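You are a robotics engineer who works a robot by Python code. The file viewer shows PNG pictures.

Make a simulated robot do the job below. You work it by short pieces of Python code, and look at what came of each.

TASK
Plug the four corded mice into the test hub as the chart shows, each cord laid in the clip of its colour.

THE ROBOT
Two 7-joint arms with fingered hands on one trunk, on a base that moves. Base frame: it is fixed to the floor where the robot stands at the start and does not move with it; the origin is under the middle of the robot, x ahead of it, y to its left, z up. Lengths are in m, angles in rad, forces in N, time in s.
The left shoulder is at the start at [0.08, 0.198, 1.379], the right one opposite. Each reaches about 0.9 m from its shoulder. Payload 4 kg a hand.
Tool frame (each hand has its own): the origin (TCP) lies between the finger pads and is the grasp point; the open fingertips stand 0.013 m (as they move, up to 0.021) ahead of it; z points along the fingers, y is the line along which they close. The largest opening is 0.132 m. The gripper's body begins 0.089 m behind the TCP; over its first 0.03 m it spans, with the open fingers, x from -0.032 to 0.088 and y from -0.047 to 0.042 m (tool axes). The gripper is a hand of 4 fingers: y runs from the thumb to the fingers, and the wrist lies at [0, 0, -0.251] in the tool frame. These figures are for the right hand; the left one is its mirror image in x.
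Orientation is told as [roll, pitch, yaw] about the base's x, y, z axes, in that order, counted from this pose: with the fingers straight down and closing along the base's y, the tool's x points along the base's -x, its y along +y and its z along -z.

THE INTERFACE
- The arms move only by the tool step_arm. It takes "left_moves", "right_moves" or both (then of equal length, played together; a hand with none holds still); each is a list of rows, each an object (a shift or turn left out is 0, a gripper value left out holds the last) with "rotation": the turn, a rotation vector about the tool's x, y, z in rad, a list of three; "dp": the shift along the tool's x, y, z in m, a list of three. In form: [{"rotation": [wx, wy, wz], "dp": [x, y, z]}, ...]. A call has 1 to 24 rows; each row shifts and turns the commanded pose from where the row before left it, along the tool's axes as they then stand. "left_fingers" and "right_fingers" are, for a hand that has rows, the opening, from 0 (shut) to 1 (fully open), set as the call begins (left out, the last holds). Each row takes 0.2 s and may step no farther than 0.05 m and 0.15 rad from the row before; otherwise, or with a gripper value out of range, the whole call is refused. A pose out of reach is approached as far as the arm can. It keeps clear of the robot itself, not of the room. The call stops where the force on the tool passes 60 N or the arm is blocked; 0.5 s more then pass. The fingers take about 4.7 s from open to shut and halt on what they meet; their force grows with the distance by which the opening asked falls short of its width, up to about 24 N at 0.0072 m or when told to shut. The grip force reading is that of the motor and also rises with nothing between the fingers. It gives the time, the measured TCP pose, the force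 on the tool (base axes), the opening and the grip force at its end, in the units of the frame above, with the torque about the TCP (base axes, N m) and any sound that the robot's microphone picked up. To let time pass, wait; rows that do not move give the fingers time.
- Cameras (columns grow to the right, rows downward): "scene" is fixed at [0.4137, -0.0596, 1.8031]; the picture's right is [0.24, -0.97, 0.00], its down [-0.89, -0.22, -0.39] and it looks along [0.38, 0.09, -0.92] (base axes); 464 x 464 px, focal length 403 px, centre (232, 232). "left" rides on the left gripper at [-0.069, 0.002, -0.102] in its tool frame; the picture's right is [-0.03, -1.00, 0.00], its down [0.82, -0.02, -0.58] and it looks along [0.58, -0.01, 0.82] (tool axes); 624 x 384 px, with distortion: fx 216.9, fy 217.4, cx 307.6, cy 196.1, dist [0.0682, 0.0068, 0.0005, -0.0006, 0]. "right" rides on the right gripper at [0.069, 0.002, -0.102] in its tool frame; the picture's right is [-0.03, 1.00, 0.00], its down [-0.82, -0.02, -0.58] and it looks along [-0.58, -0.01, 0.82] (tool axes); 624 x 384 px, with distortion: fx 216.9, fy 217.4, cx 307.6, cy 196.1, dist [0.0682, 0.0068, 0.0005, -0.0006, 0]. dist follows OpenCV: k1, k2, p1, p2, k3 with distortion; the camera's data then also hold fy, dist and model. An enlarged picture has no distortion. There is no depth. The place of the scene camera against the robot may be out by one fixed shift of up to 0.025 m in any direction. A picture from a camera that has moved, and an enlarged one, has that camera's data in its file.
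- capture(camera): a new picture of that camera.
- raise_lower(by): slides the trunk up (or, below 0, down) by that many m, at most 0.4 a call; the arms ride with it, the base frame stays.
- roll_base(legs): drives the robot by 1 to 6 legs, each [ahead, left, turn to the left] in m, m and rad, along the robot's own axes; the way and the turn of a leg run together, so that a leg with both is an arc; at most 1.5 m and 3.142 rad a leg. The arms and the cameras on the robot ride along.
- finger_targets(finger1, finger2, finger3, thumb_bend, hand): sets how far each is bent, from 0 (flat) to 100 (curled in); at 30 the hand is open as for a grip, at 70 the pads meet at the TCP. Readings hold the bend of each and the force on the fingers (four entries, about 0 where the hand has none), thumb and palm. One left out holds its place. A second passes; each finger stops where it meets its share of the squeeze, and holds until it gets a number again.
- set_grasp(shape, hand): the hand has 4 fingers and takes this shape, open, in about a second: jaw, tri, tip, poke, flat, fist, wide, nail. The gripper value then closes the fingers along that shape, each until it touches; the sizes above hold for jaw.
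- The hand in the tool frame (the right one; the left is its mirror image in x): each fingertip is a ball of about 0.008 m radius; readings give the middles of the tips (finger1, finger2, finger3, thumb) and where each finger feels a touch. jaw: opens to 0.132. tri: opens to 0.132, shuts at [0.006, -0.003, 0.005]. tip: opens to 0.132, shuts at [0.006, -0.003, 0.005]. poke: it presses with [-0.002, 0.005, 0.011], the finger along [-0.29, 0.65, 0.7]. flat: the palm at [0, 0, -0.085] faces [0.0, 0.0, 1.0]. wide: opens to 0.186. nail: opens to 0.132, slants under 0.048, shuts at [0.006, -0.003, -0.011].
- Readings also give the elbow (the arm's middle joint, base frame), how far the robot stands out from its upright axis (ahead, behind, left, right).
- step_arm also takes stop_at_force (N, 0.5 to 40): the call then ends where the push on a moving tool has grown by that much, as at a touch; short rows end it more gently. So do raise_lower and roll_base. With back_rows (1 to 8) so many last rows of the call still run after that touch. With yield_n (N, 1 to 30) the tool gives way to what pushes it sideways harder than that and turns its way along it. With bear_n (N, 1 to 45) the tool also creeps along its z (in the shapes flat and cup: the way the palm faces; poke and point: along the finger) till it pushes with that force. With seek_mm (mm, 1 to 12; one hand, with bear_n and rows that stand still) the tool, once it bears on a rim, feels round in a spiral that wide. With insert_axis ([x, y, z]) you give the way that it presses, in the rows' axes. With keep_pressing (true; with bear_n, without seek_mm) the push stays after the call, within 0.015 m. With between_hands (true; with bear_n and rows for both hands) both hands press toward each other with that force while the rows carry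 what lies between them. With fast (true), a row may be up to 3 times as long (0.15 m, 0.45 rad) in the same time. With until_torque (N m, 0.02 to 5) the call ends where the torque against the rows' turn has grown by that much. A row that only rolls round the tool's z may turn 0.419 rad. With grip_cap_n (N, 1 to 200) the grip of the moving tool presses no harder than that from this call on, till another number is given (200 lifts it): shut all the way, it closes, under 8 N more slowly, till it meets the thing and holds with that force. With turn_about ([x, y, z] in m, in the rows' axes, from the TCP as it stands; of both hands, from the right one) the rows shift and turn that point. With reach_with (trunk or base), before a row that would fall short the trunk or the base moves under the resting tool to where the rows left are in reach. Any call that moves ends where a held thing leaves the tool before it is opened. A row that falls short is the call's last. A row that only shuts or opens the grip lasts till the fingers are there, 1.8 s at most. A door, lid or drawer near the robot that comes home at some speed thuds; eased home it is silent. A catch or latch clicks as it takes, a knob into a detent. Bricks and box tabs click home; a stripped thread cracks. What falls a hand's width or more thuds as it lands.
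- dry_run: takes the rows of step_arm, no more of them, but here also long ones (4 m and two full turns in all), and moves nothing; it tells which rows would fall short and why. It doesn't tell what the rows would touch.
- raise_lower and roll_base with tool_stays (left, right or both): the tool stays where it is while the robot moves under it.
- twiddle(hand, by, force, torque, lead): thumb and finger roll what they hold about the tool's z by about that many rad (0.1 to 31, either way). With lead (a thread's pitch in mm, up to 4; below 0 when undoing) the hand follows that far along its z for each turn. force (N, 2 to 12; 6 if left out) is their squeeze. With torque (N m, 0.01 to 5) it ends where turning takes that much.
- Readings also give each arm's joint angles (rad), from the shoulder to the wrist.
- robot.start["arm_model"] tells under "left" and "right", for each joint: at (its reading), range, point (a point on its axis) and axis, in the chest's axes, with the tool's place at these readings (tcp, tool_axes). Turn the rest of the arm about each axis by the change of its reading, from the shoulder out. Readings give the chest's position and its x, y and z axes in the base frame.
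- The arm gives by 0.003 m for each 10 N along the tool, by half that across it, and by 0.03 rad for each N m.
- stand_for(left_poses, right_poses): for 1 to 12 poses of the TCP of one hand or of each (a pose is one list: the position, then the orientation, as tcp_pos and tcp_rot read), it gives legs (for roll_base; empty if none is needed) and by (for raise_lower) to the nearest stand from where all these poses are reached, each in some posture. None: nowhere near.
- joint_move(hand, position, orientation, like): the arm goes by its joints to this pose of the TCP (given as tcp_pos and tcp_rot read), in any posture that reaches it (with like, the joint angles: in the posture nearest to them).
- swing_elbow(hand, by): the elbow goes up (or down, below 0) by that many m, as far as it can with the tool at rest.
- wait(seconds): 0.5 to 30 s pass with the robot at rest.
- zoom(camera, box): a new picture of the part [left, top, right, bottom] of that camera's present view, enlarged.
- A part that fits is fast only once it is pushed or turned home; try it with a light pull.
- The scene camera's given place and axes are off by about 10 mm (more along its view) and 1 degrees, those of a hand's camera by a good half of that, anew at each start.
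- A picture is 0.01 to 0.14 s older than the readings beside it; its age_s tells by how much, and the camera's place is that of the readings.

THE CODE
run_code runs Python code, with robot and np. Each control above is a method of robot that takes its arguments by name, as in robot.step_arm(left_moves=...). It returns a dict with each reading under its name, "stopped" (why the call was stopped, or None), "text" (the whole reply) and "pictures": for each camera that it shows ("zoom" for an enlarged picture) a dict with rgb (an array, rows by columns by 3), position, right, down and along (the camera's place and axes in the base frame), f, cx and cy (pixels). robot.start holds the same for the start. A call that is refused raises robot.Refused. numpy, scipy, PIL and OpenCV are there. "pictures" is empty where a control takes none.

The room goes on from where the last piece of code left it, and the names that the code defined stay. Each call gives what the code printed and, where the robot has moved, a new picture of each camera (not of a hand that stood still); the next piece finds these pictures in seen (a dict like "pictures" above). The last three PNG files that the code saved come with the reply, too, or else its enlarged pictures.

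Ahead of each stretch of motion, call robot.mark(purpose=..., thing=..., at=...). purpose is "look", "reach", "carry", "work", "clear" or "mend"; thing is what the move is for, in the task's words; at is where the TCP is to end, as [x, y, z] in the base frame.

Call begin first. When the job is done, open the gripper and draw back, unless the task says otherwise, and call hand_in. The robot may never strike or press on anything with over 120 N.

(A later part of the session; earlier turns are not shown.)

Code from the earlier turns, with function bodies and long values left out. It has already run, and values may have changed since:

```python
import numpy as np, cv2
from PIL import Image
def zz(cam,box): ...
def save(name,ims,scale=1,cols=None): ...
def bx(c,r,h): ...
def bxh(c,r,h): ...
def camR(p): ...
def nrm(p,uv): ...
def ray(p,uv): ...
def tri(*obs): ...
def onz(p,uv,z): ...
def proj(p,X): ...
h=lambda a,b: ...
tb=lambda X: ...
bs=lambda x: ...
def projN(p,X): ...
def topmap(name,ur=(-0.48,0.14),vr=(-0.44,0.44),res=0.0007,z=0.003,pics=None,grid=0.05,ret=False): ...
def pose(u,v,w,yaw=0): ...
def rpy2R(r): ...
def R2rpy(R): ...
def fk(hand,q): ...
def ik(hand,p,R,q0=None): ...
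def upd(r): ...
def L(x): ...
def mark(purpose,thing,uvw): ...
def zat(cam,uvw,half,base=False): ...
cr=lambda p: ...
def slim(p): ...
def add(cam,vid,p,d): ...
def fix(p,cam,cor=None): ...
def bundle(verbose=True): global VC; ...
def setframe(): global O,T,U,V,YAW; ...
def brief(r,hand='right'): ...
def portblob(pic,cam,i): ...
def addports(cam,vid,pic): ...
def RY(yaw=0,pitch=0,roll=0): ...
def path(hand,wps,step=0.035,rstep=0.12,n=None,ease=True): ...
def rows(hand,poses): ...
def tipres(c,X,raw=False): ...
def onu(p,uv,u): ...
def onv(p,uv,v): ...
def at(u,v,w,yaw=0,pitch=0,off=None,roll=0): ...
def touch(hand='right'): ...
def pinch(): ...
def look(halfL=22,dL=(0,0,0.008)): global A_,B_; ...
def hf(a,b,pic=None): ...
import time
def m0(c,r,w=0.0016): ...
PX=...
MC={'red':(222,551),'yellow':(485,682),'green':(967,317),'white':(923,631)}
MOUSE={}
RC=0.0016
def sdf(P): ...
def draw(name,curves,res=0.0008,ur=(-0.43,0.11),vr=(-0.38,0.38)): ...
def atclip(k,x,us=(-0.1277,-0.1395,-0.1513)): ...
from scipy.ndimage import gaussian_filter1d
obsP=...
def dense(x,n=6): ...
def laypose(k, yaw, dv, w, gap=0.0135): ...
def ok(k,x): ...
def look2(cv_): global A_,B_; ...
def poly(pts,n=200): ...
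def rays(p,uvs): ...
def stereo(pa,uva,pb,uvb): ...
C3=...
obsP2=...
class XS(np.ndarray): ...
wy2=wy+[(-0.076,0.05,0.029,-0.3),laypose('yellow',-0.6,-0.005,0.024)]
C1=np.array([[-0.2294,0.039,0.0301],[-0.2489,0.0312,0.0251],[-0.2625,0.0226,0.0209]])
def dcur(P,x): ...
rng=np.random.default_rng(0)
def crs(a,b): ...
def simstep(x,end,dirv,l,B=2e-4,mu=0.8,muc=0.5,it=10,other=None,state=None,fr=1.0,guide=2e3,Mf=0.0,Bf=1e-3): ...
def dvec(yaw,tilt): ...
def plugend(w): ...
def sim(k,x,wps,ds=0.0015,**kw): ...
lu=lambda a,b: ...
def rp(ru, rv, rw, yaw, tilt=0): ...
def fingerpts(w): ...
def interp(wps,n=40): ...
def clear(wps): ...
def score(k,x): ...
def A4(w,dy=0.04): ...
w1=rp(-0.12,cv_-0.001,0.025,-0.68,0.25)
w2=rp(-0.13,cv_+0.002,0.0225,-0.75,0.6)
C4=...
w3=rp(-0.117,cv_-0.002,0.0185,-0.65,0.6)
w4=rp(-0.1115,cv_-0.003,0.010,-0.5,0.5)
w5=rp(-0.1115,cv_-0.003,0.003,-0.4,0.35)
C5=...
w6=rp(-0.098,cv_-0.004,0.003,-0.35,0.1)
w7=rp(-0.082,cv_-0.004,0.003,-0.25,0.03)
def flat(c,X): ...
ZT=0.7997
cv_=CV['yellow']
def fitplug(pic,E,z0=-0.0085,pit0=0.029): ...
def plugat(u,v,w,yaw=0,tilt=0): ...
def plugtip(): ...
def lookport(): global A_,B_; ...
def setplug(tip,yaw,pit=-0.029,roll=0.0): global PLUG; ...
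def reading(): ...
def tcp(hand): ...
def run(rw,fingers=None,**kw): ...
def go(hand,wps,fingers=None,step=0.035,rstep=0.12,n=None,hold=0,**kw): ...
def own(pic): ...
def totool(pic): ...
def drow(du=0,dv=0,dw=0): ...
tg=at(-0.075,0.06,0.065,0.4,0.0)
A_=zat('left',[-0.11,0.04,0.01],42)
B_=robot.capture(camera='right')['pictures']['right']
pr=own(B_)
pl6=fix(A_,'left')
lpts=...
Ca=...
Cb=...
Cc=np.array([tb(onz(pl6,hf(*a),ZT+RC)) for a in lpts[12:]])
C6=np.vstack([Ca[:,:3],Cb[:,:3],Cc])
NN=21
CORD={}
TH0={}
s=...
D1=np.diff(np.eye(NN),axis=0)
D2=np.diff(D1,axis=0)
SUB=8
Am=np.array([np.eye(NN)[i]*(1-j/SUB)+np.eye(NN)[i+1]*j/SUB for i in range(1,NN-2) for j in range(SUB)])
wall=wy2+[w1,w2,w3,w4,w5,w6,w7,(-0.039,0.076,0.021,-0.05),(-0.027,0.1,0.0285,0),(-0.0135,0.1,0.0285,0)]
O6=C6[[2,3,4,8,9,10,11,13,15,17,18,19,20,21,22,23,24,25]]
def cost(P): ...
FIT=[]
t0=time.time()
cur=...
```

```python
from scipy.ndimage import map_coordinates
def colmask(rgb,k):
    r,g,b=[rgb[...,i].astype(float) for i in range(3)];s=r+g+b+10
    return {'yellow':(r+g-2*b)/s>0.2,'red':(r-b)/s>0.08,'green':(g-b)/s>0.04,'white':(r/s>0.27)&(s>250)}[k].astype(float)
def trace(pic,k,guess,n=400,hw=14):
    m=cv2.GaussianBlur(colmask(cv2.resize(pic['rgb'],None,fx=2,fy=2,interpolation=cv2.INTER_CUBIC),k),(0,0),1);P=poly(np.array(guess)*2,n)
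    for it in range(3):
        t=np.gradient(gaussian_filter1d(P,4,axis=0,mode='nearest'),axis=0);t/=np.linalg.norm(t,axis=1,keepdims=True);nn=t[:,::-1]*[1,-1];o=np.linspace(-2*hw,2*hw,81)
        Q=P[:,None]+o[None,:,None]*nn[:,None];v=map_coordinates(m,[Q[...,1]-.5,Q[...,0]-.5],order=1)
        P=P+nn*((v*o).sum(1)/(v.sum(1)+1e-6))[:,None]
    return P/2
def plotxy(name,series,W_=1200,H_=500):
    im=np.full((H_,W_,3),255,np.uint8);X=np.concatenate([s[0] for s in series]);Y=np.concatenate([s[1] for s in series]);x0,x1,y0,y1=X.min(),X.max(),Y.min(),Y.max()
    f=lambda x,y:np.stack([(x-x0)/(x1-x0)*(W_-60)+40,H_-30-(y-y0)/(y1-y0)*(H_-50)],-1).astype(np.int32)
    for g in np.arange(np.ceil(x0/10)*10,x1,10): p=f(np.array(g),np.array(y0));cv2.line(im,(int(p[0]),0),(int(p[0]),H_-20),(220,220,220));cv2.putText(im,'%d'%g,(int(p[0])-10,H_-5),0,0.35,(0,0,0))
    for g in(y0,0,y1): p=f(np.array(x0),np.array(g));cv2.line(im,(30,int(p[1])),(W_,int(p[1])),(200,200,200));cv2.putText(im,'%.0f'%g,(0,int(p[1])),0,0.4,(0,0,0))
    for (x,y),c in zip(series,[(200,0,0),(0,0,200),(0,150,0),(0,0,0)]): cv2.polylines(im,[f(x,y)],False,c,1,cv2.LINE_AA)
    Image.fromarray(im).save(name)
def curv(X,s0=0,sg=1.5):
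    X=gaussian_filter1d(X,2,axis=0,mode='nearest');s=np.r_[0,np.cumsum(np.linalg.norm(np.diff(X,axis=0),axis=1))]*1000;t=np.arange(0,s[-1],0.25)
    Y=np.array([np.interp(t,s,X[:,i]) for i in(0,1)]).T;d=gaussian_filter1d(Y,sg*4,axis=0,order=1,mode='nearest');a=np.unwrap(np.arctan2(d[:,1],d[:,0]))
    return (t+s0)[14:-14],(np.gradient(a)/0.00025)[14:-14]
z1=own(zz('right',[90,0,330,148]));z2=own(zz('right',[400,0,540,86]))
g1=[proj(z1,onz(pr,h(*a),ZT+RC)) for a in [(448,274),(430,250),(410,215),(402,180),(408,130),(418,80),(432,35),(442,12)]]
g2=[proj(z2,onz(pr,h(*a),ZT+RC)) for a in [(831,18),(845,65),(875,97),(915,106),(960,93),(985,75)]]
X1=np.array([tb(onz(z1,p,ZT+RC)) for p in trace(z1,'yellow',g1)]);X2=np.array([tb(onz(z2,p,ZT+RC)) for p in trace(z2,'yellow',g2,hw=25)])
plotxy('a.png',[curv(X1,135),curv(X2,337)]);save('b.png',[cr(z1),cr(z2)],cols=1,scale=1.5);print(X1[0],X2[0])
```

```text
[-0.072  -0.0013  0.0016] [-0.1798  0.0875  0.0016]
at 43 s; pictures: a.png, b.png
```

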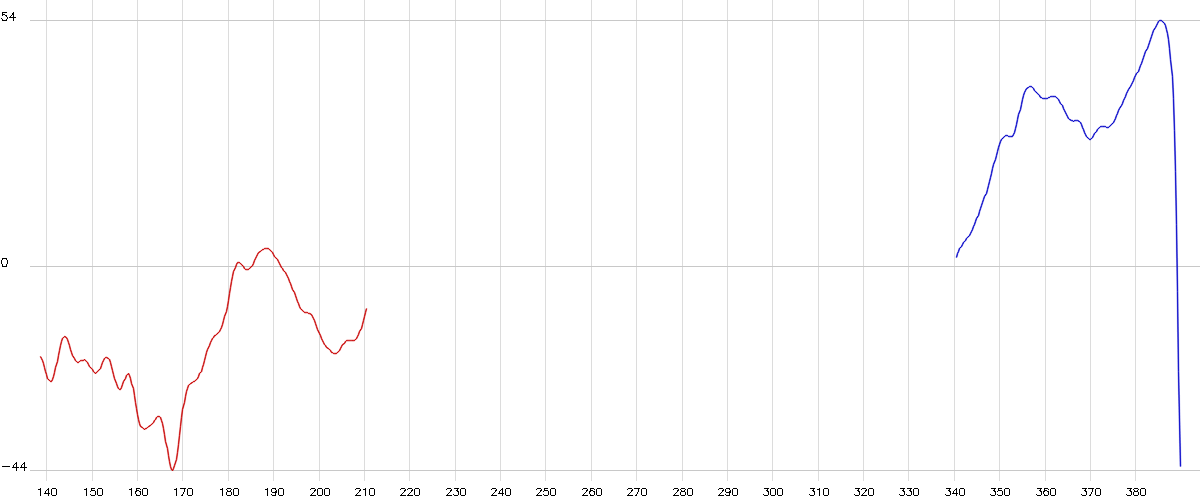

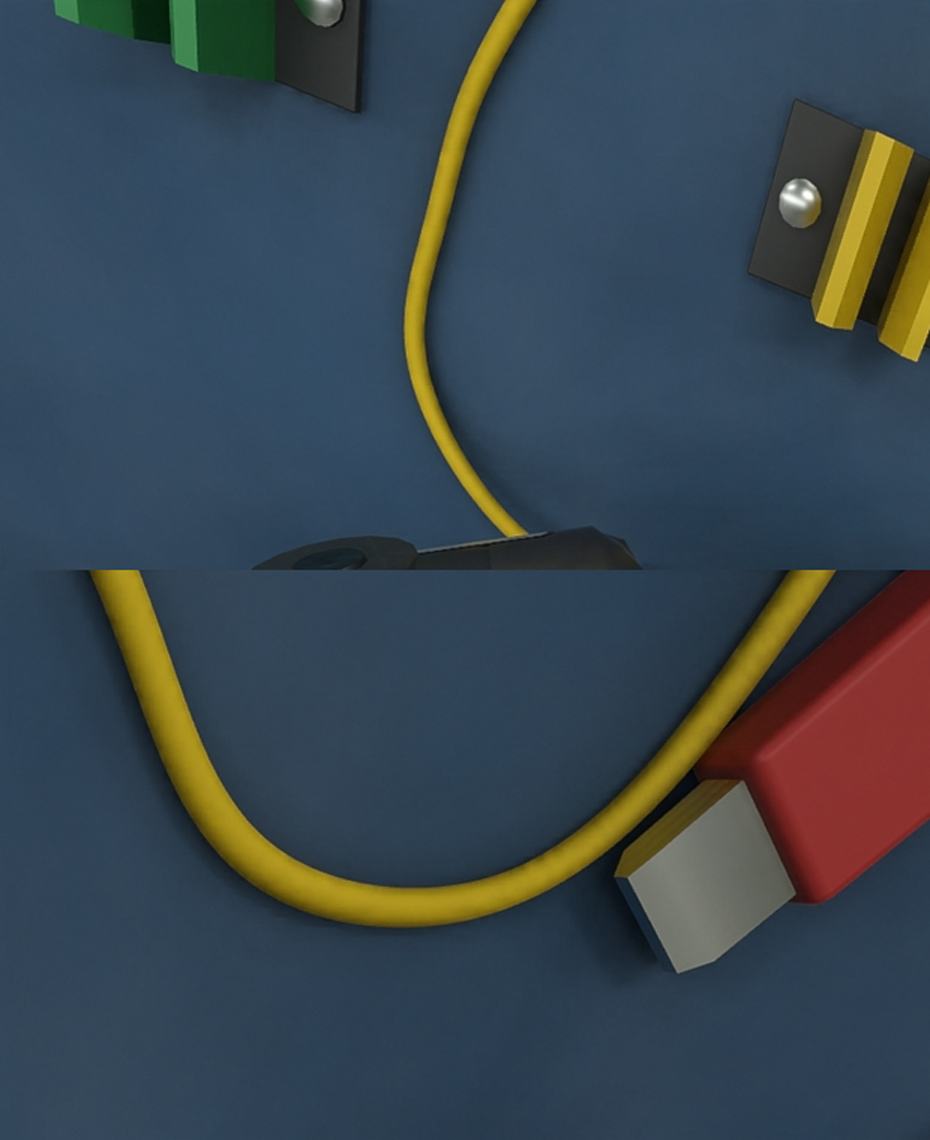

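```python
print(X1[::40,:2].T)
gy=(-0.0815,-0.0095,0.26)
robot.mark(purpose='reach',thing='yellow cord',at=L(at(gy[0],gy[1],0,gy[2],0.01)[0]))
go('right',[at(gy[0],gy[1]+0.004,0.04,gy[2],0.01),at(gy[0],gy[1],0.005,gy[2],0.01)],step=0.02,fingers=0.016/0.132)
touch();look(24)
```

```text
[[-0.072  -0.0777 -0.0844 -0.0916 -0.0996 -0.108  -0.116  -0.1236 -0.1307 -0.1376]
 [-0.0013 -0.0081 -0.0135 -0.0175 -0.0195 -0.0193 -0.018  -0.0169 -0.0157 -0.0139]]
planned [-0.0989 -0.0141  0.0022] read-planned [-0.0005  0.0001  0.0008]
t 45.7 stopped: None | uvw [-0.0991 -0.0141  0.0024] rpy [0.0011 0.0109 0.2596] | F [ 0.26 -0.32  0.4 ] | gap 0.0151 grip 0.1 [0.0, 0.0, 0.0, 0.0, 0.0, 0.0]
    right joints allow a turn about the tool's z of: [2.094, -4.189]
tips [[0.0181, 0.0142, -0.0107], [-0.0172, 0.0158, -0.0112], [-0.0179, -0.0155, -0.0114], [0.0177, -0.0162, -0.0107]] 
 []
at 46 s; pictures: scene, right, a.png, b.png
```

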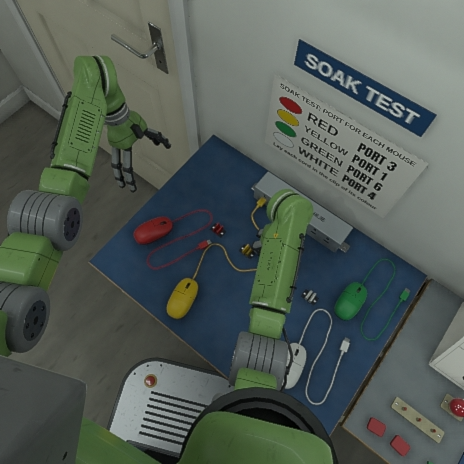

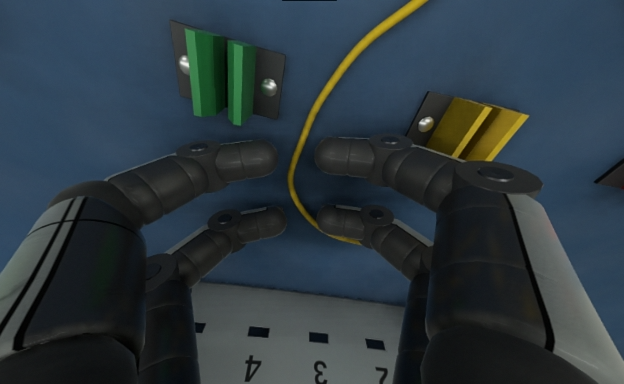

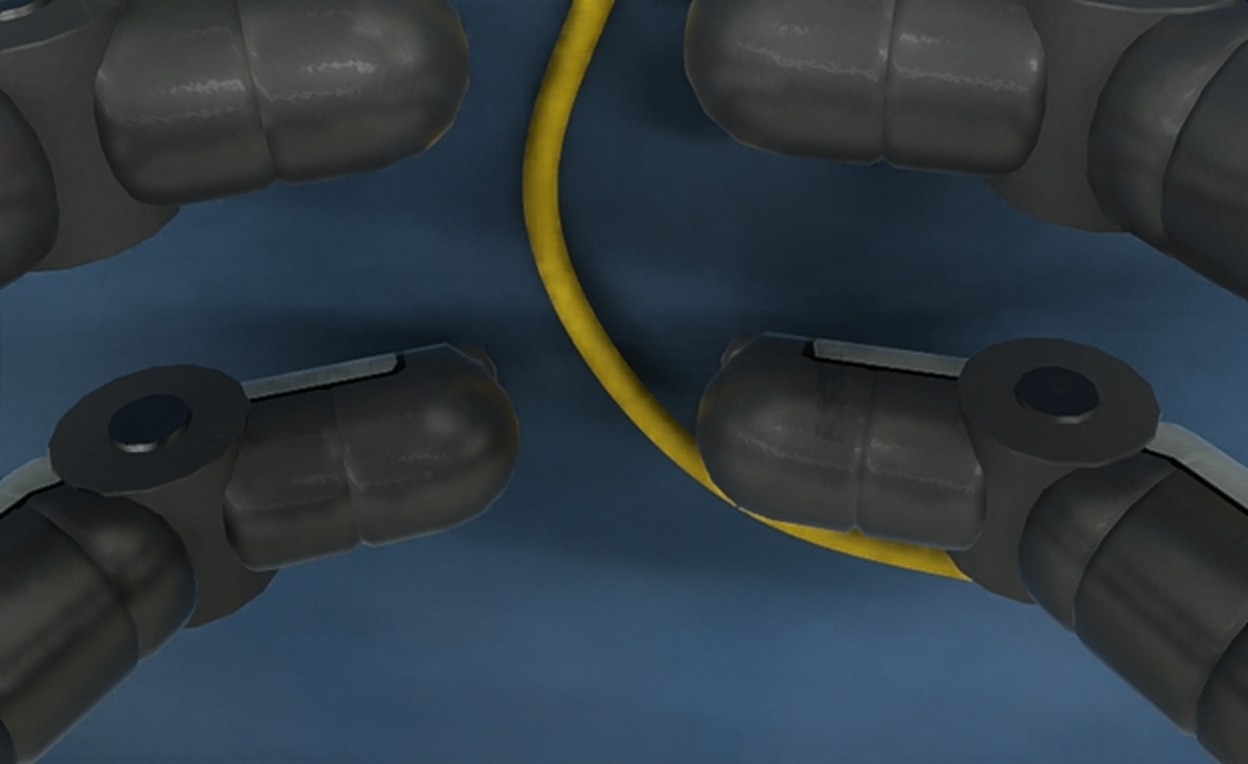

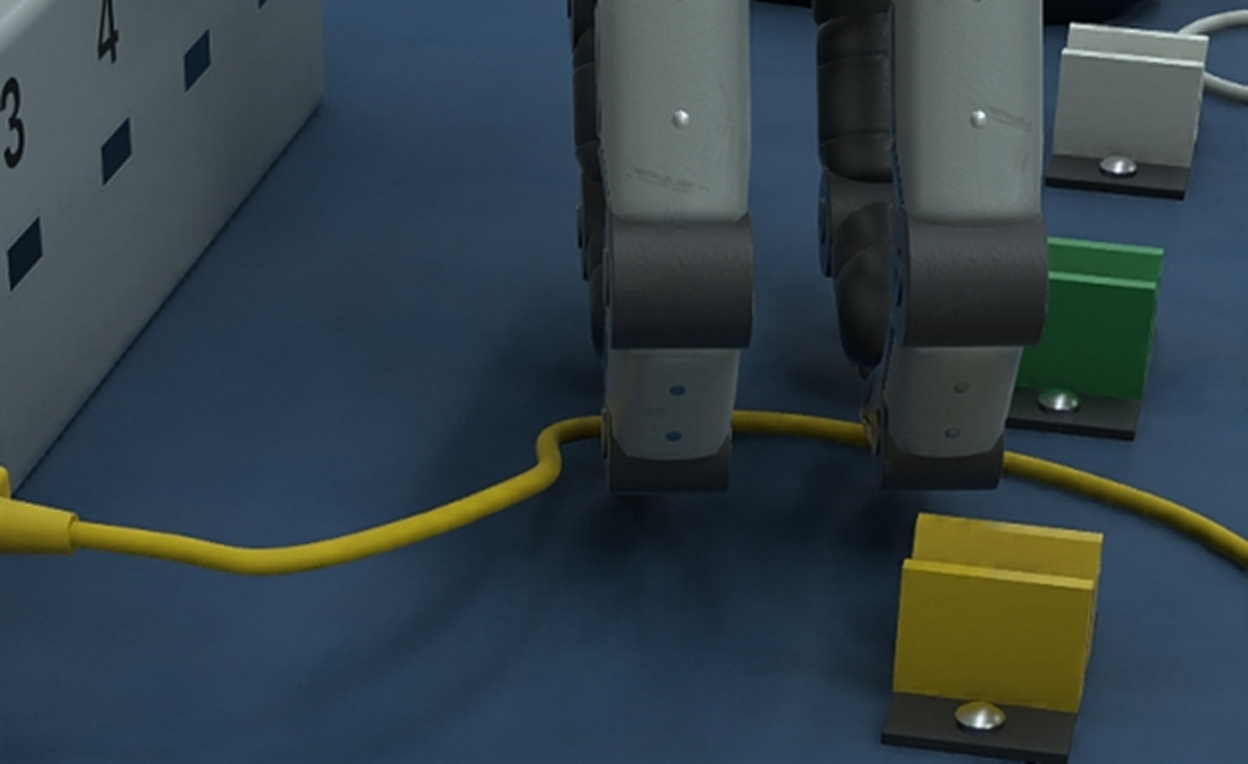

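```python
run([drow(0,0,-0.002)]*2+[drow(0,0,-0.001)]*5,stop_at_force=3);touch()
run([drow()]*5,fingers=0,grip_cap_n=12,bear_n=3);touch()
save('c.png',[zz('right',[200,118,408,246])],scale=2)
robot.mark(purpose='carry',thing='yellow cord to the yellow clip',at=L(at(-0.163,cv_,0.002)[0]))
p=pinch();go('right',[at(p[0],p[1],0.012,gy[2],0.01),at(p[0]-0.003,p[1]+0.005,0.024,gy[2],0.05)],step=0.008);touch()
A_=zz('right',[200,118,408,246]);B_=zat('left',pinch()+[-0.015,0,0],28);save('a.png',[A_],scale=2);save('b.png',[B_['rgb'][::-1,::-1]],scale=2)
```

```text
planned [-0.0991 -0.0141 -0.0066] read-planned [-0.0009  0.0009  0.0039]
t 47.6 stopped: stopped in row 7 (right hand): the force on the tool changed by as much as was asked; the commanded pose now lies on the row's line, as far along as the tool got | uvw [-0.0999 -0.0132 -0.0027] rpy [0.0029 0.0107 0.2592] | F [ 0.3988 -0.1447  0.8   ] | gap 0.016 grip 0.1 [0.0, 0.7, 0.3, 0.0, 0.0, 0.0]
    right joints allow a turn about the tool's z of: [2.094, -4.189]
    stopped in row 7 (right hand): the force on the tool changed by as much as was asked; the commanded pose now lies on the row's line, as far along as the tool got
tips [[0.0189, 0.0164, -0.0111], [-0.0172, 0.0158, -0.0112], [-0.0179, -0.0155, -0.0114], [0.0177, -0.0162, -0.0107]] 
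 ['right_touch: [-, [-0.0193, 0.0143, -0.0032], -, -]']
planned [-0.0999 -0.0132 -0.0027] read-planned [-0.     -0.0004  0.0015]
t 49.3 stopped: None | uvw [-0.1    -0.0136 -0.0012] rpy [0.0022 0.0132 0.259 ] | F [0.3377 0.9306 1.4   ] | gap 0.0001 grip 11.6 [0.1, 0.0, 0.0, 0.1, 0.1, 0.0]
    right joints allow a turn about the tool's z of: [2.094, -4.189]
tips [[0.0176, 0.0048, -0.0101], [-0.0175, 0.0051, -0.0093], [-0.0173, -0.0073, -0.01], [0.0183, -0.007, -0.0102]] 
 []
planned [-0.1031 -0.0087  0.0219] read-planned [-0.0006  0.0002  0.0003]
t 50.8 stopped: None | uvw [-0.1032 -0.0086  0.022 ] rpy [-0.0008  0.0491  0.2596] | F [-0.1152  0.7188 -0.5   ] | gap 0.0001 grip 11.8 [0.0, 0.1, 0.0, 0.0, 0.0, 0.0]
    right joints allow a turn about the tool's z of: [2.094, -4.189]
tips [[0.0176, 0.0048, -0.0101], [-0.0175, 0.0051, -0.0093], [-0.0173, -0.0073, -0.01], [0.0183, -0.007, -0.0102]] 
 []
at 51 s; pictures: scene, right, c.png, a.png, b.png
```

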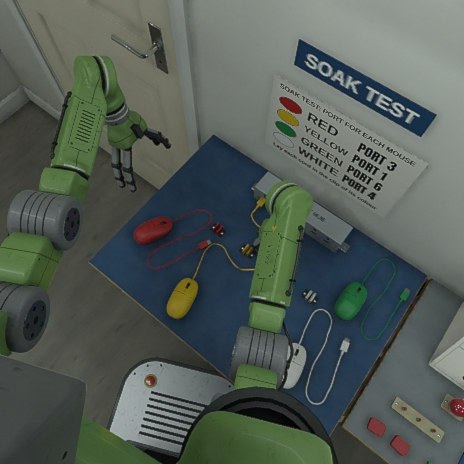

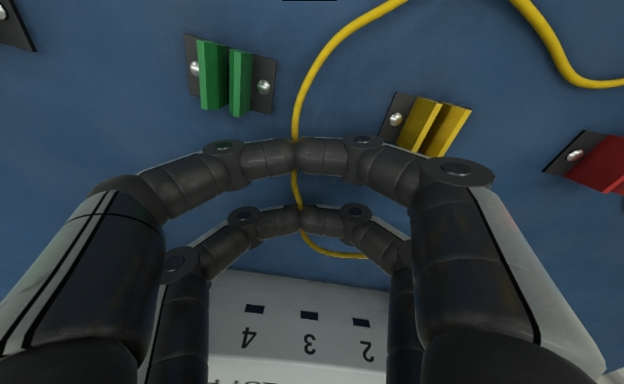

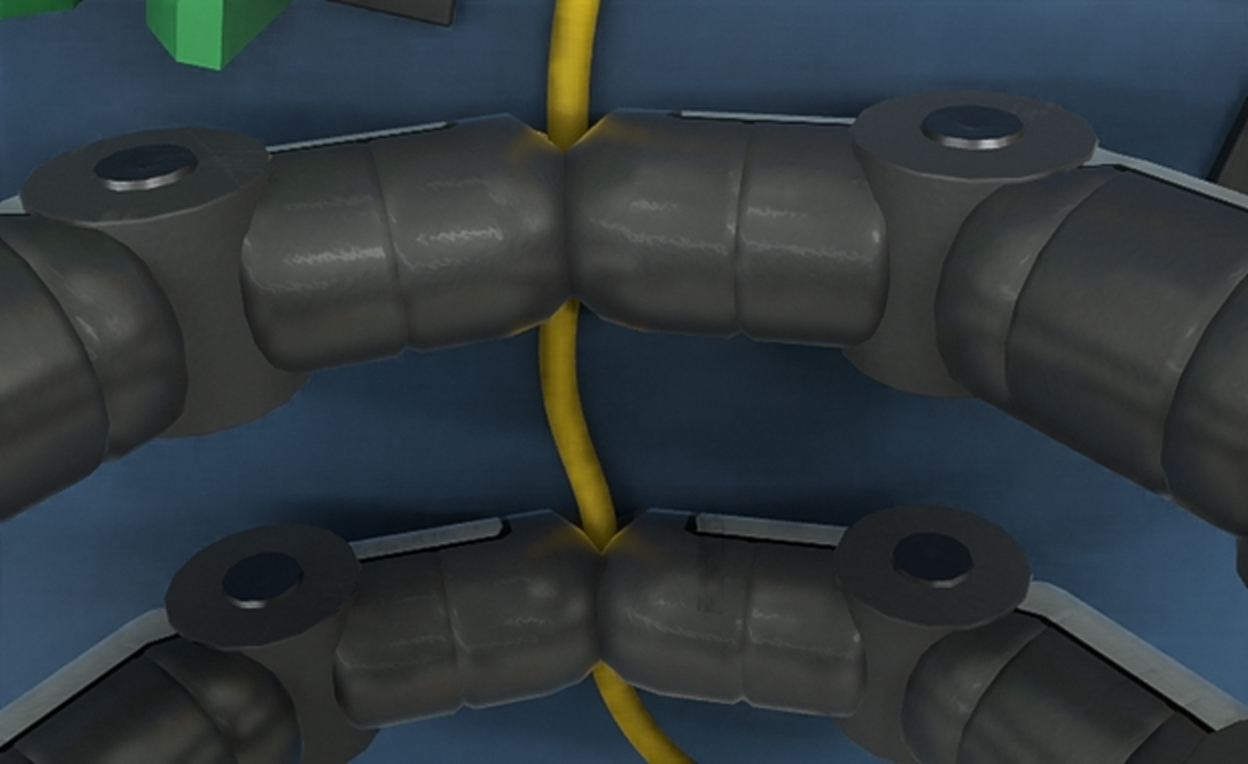

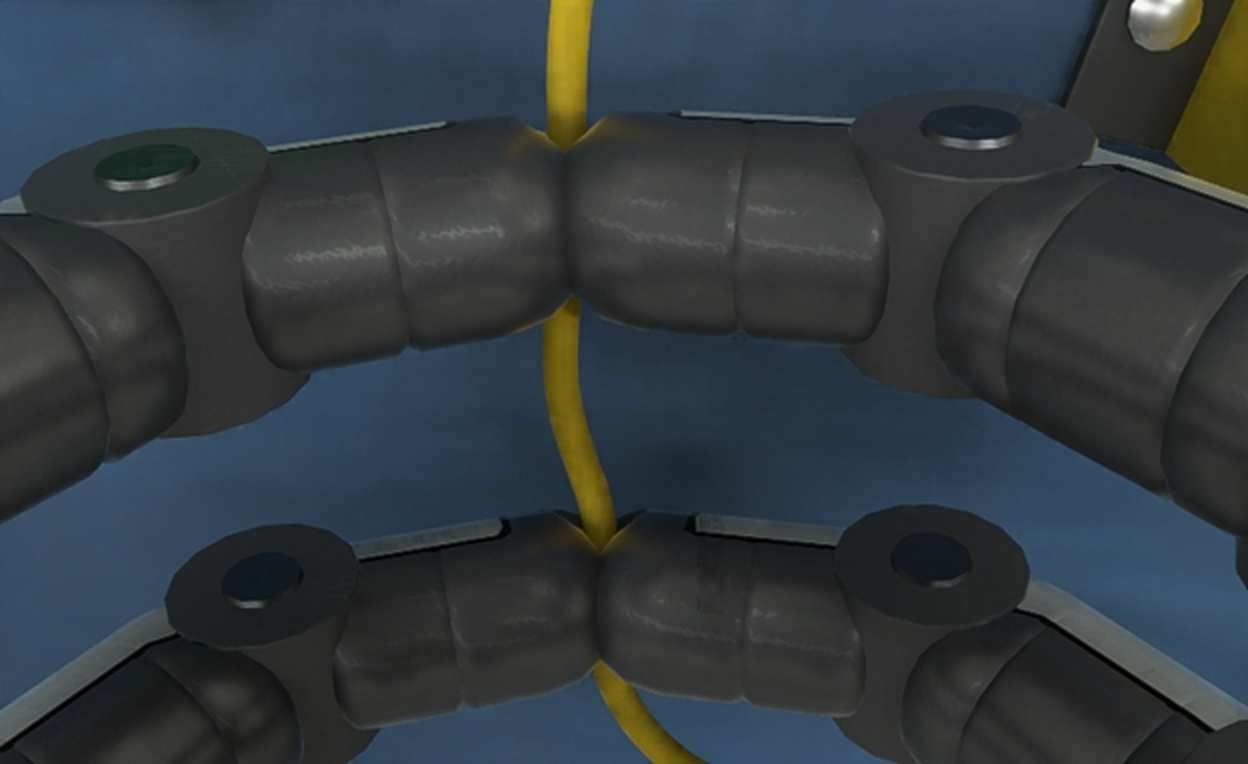

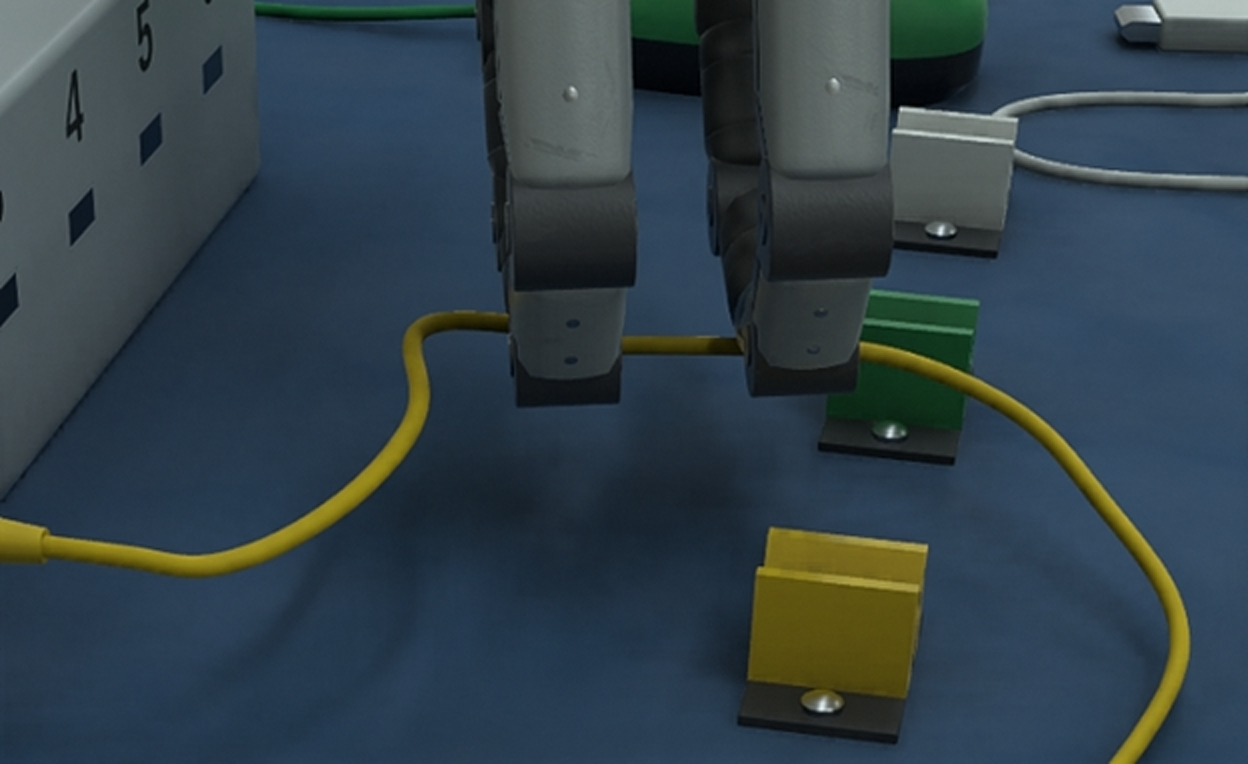

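```python
go('right',[at(-0.118,0.002,0.028,0.4,0.05),at(-0.147,0.026,0.026,0.25,0.2),at(-0.158,0.046,0.0235,-0.05,0.3)],step=0.012,rstep=0.08)
def look3(dv=0,half=30):
    global A_,B_
    A_=zz('right',[170,170,440,336]);B_=zat('left',[-0.13,cv_+dv,0.015],half);save('a.png',[A_],scale=2);save('b.png',[B_['rgb'][::-1,::-1]],scale=2)
look3(0,42)
```

```text
planned [-0.1761  0.0469  0.026 ] read-planned [-0.0008 -0.0008 -0.0008]
t 53.5 stopped: None | uvw [-0.1763  0.0467  0.0257] rpy [-0.0006  0.2998 -0.0488] | F [0.1388 0.1753 0.    ] | gap 0.0001 grip 12.0 [0.0, 0.0, 0.0, 0.0, 0.0, 0.0]
    right joints allow a turn about the tool's z of: [1.92, -4.363]
at 53 s; pictures: scene, right, a.png, b.png
```

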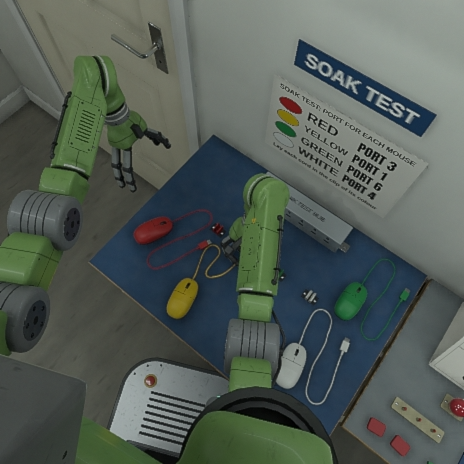

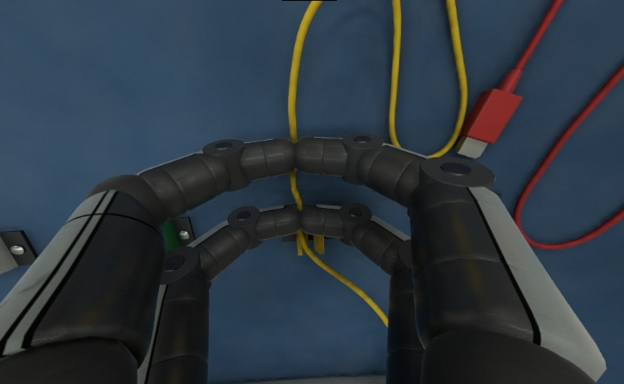

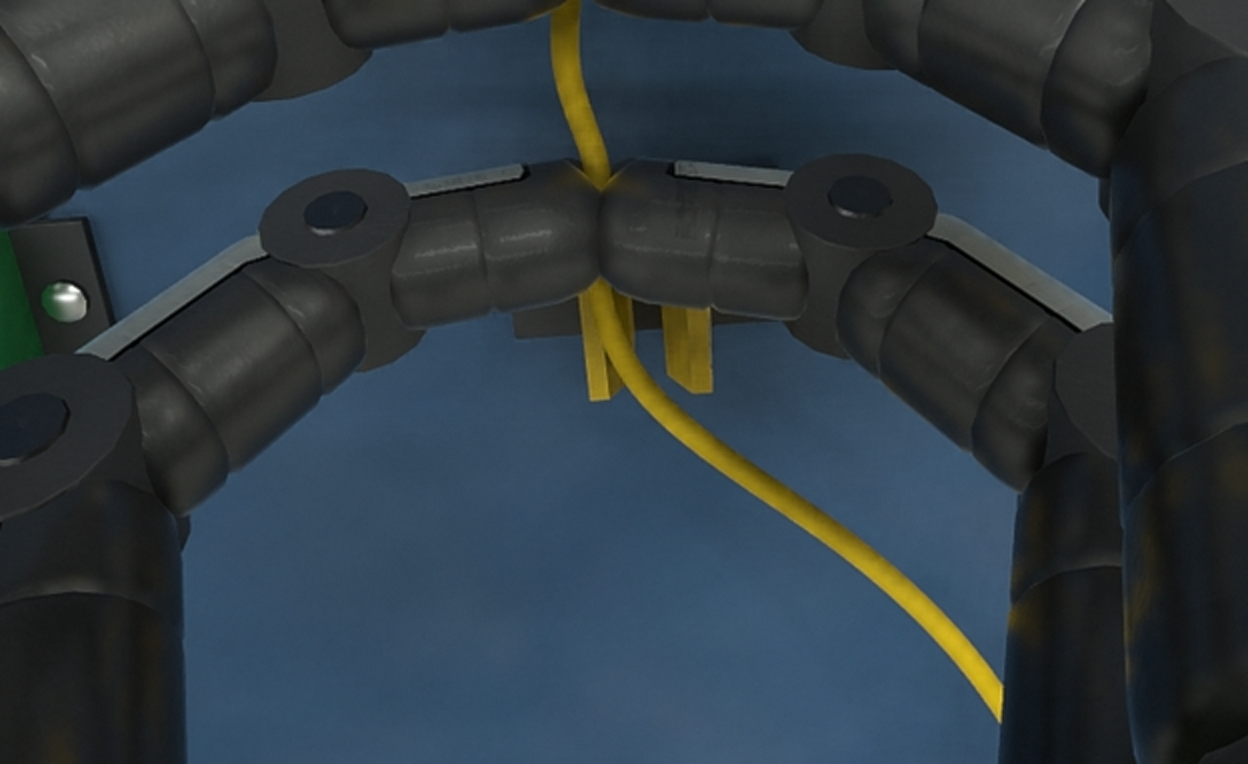

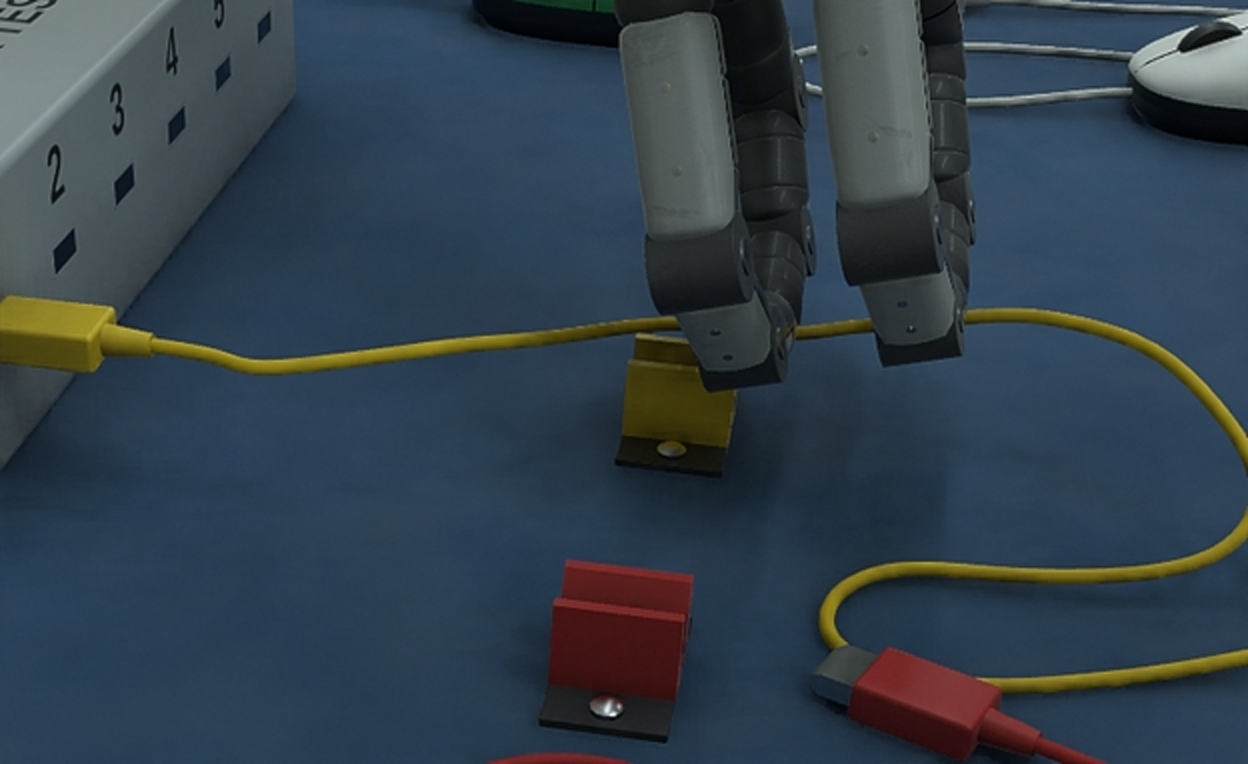

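```python
C7=stereo(own(A_),[h(*a) for a in [(610,330),(630,368),(660,405),(700,440),(780,497),(860,555)]],fix(B_,'left'),[hf(*a) for a in [(740,322),(675,323),(600,329),(520,339),(400,355),(270,367)]])
print(C7-[0,cv_,0,0]);q=own(A_)
print([tb(onz(q,h(*a),ZT+0.019))-[0,cv_,0] for a in [(590,401),(713,393)]],[tb(onz(q,h(*a),ZT+0.0235))-[0,cv_,0] for a in [(597,290),(610,330),(630,368),(660,405)]])
```

```text
[[-0.1409 -0.0041  0.0268  0.0001]
 [-0.1353 -0.0022  0.0267  0.    ]
 [-0.1299  0.0011  0.027   0.0001]
 [-0.1252  0.0058  0.0281  0.0001]
 [-0.118   0.0152  0.0307  0.0001]
 [-0.1102  0.0246  0.0329  0.0001]]
[array([-0.126 , -0.0085,  0.019 ]), array([-0.1259,  0.0081,  0.019 ])] [array([-0.1447, -0.0055,  0.0235]), array([-0.139 , -0.0044,  0.0235]), array([-0.1334, -0.0024,  0.0235]), array([-0.1276,  0.001 ,  0.0235])]
at 53 s; pictures: none, as the robot has not moved
```

```python
FBall=np.array([-0.0175,-0.0013,-0.010])
def atb(u,v,w,yaw,pitch): return at(u,v,w,yaw,pitch,FBall)
robot.mark(purpose='work',thing='yellow cord into the yellow clip',at=L(atb(-0.118,cv_,0.0115,0,0.5)[0]))
wp=[atb(-0.138,cv_-0.001,0.0315,-0.02,0.3),atb(-0.1195,cv_,0.029,0,0.3),atb(-0.118,cv_,0.0215,0,0.32)]
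print(robot.dry_run(right_moves=rows('right',path('right',wp+[atb(-0.118,cv_,0.0115,0,0.5)],0.008,0.08)))['text'])
go('right',wp,step=0.008,rstep=0.08,stop_at_force=5);touch()
def look4(half=34):
    global A_,B_
    A_=zz('right',[190,118,430,266]);B_=zat('left',[-0.13,cv_,0.015],half);save('a.png',[A_],scale=2);save('b.png',[B_['rgb'][::-1,::-1]],scale=2)
look4()
```

```text
every row is in reach
right fingertips at the last pose, as now bent (base frame): [[0.787, 0.005, 0.827], [0.816, -0.008, 0.81], [0.811, -0.02, 0.81], [0.782, -0.006, 0.827]]
planned [-0.1378  0.0506  0.0175] read-planned [ 0.0007  0.0004 -0.0004]
t 55.7 stopped: None | uvw [-0.1375  0.0507  0.0174] rpy [-0.      0.3188 -0.001 ] | F [-0.2294 -0.2176 -0.9   ] | gap 0.0001 grip 12.2 [0.0, 0.0, 0.1, 0.0, 0.0, 0.0]
    right joints allow a turn about the tool's z of: [1.92, -4.363]
tips [[0.0176, 0.0048, -0.0101], [-0.0175, 0.0051, -0.0093], [-0.0173, -0.0073, -0.01], [0.0183, -0.007, -0.0102]] 
 []
at 56 s; pictures: scene, right, a.png, b.png
```

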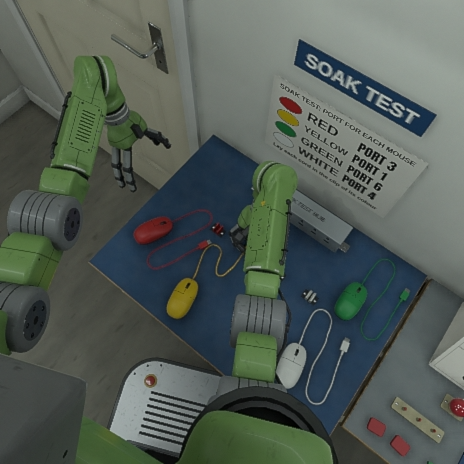

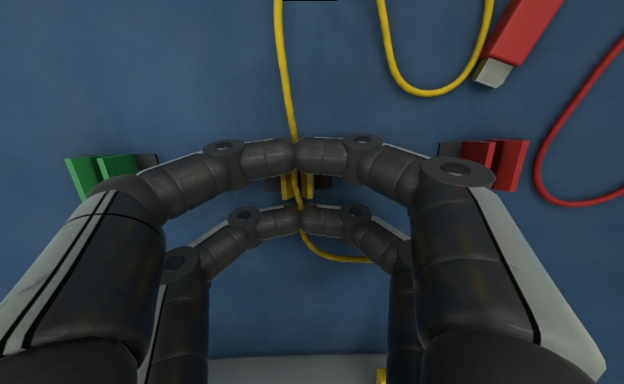

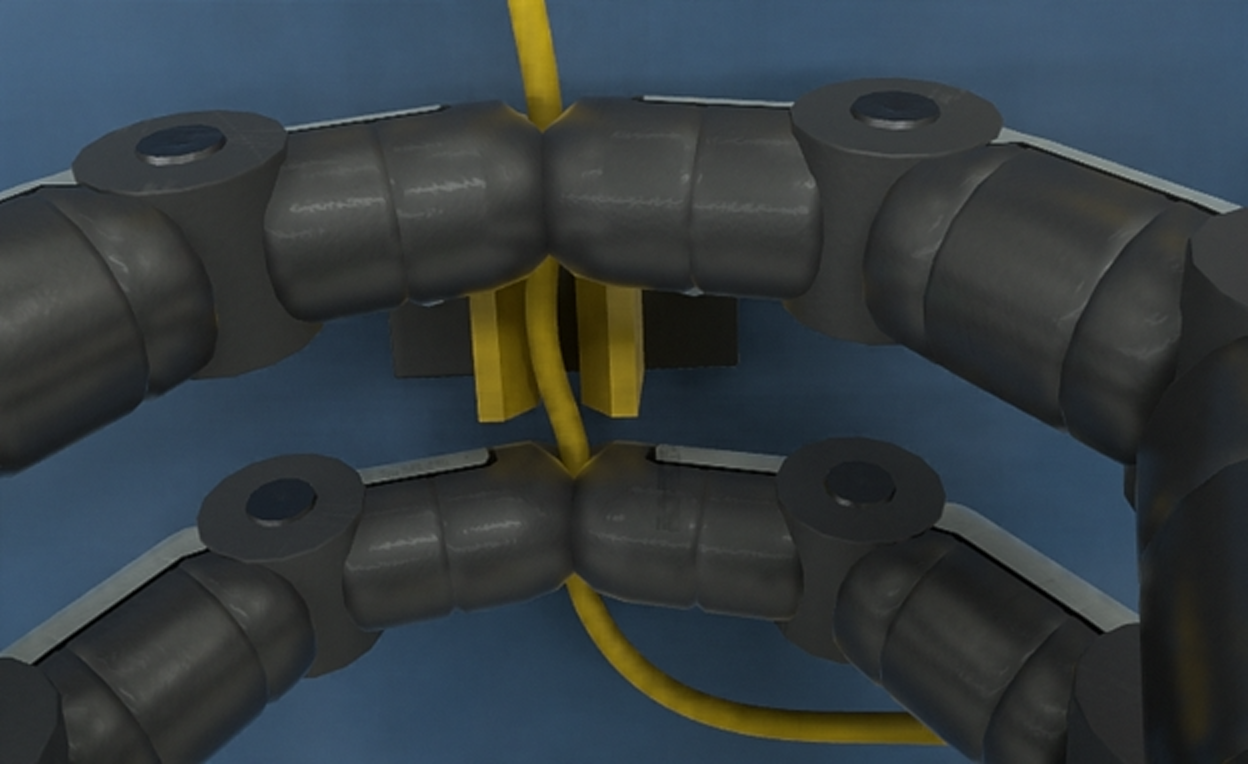

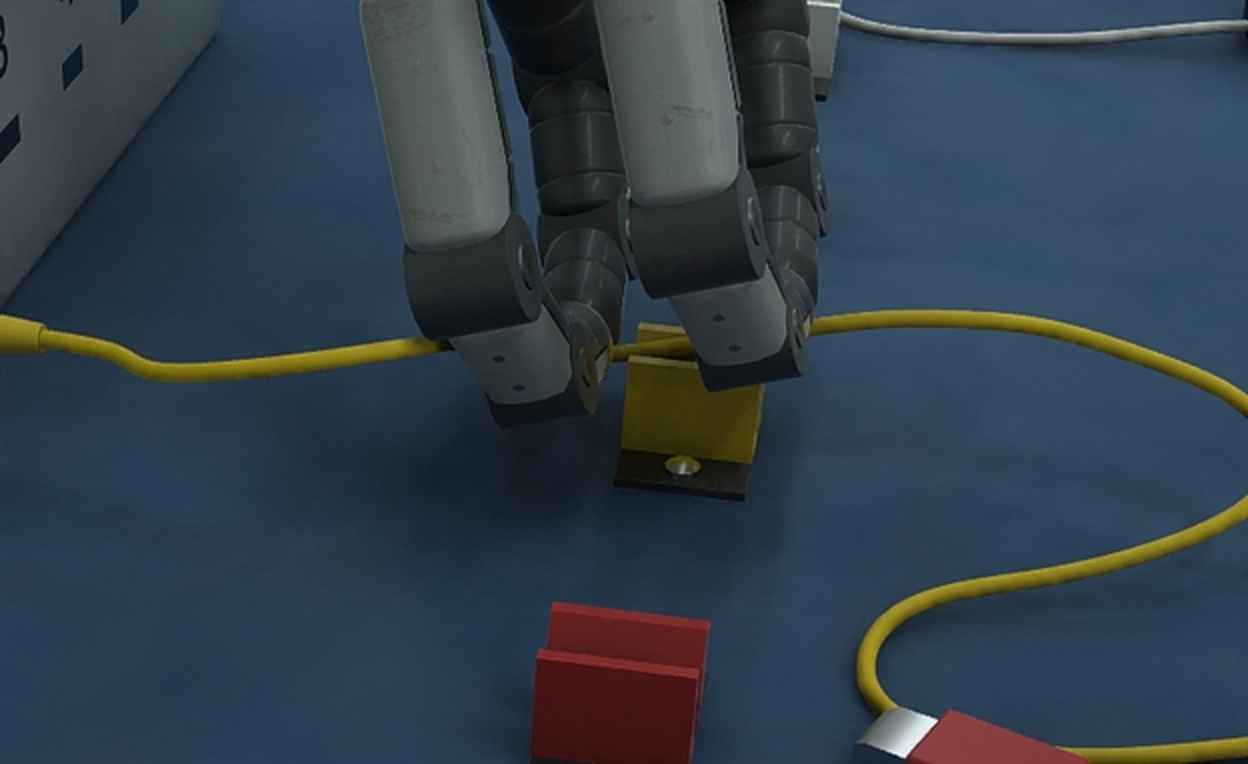

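```python
q=own(A_);print([tb(onz(q,h(*a),ZT+0.019))-[0,cv_,0] for a in [(478,422),(638,417)]])
go('right',[atb(-0.1185,cv_+0.0003,0.016,0,0.39),atb(-0.119,cv_+0.0003,0.011,0,0.5)],step=0.002,rstep=0.05,stop_at_force=5);touch();look4()
```

```text
[array([-0.1273, -0.0083,  0.019 ]), array([-0.1272,  0.0082,  0.019 ])]
planned [-0.1392  0.0509  0.0106] read-planned [0.0001 0.0006 0.0001]
t 57.4 stopped: None | uvw [-0.1391  0.0511  0.0106] rpy [-0.0001  0.5003 -0.0002] | F [0.4047 0.0788 2.9   ] | gap 0.0001 grip 8.2 [2.1, 0.0, 0.0, 0.0, 0.0, 0.0]
    right joints allow a turn about the tool's z of: [1.92, -4.189]
tips [[0.0176, 0.0048, -0.0101], [-0.0175, 0.0051, -0.0093], [-0.0173, -0.0073, -0.01], [0.0183, -0.007, -0.0102]] 
 ['right_touch: [[0.0142, 0.0042, -0.002], -, -, -]']
at 57 s; pictures: scene, right, a.png, b.png
```

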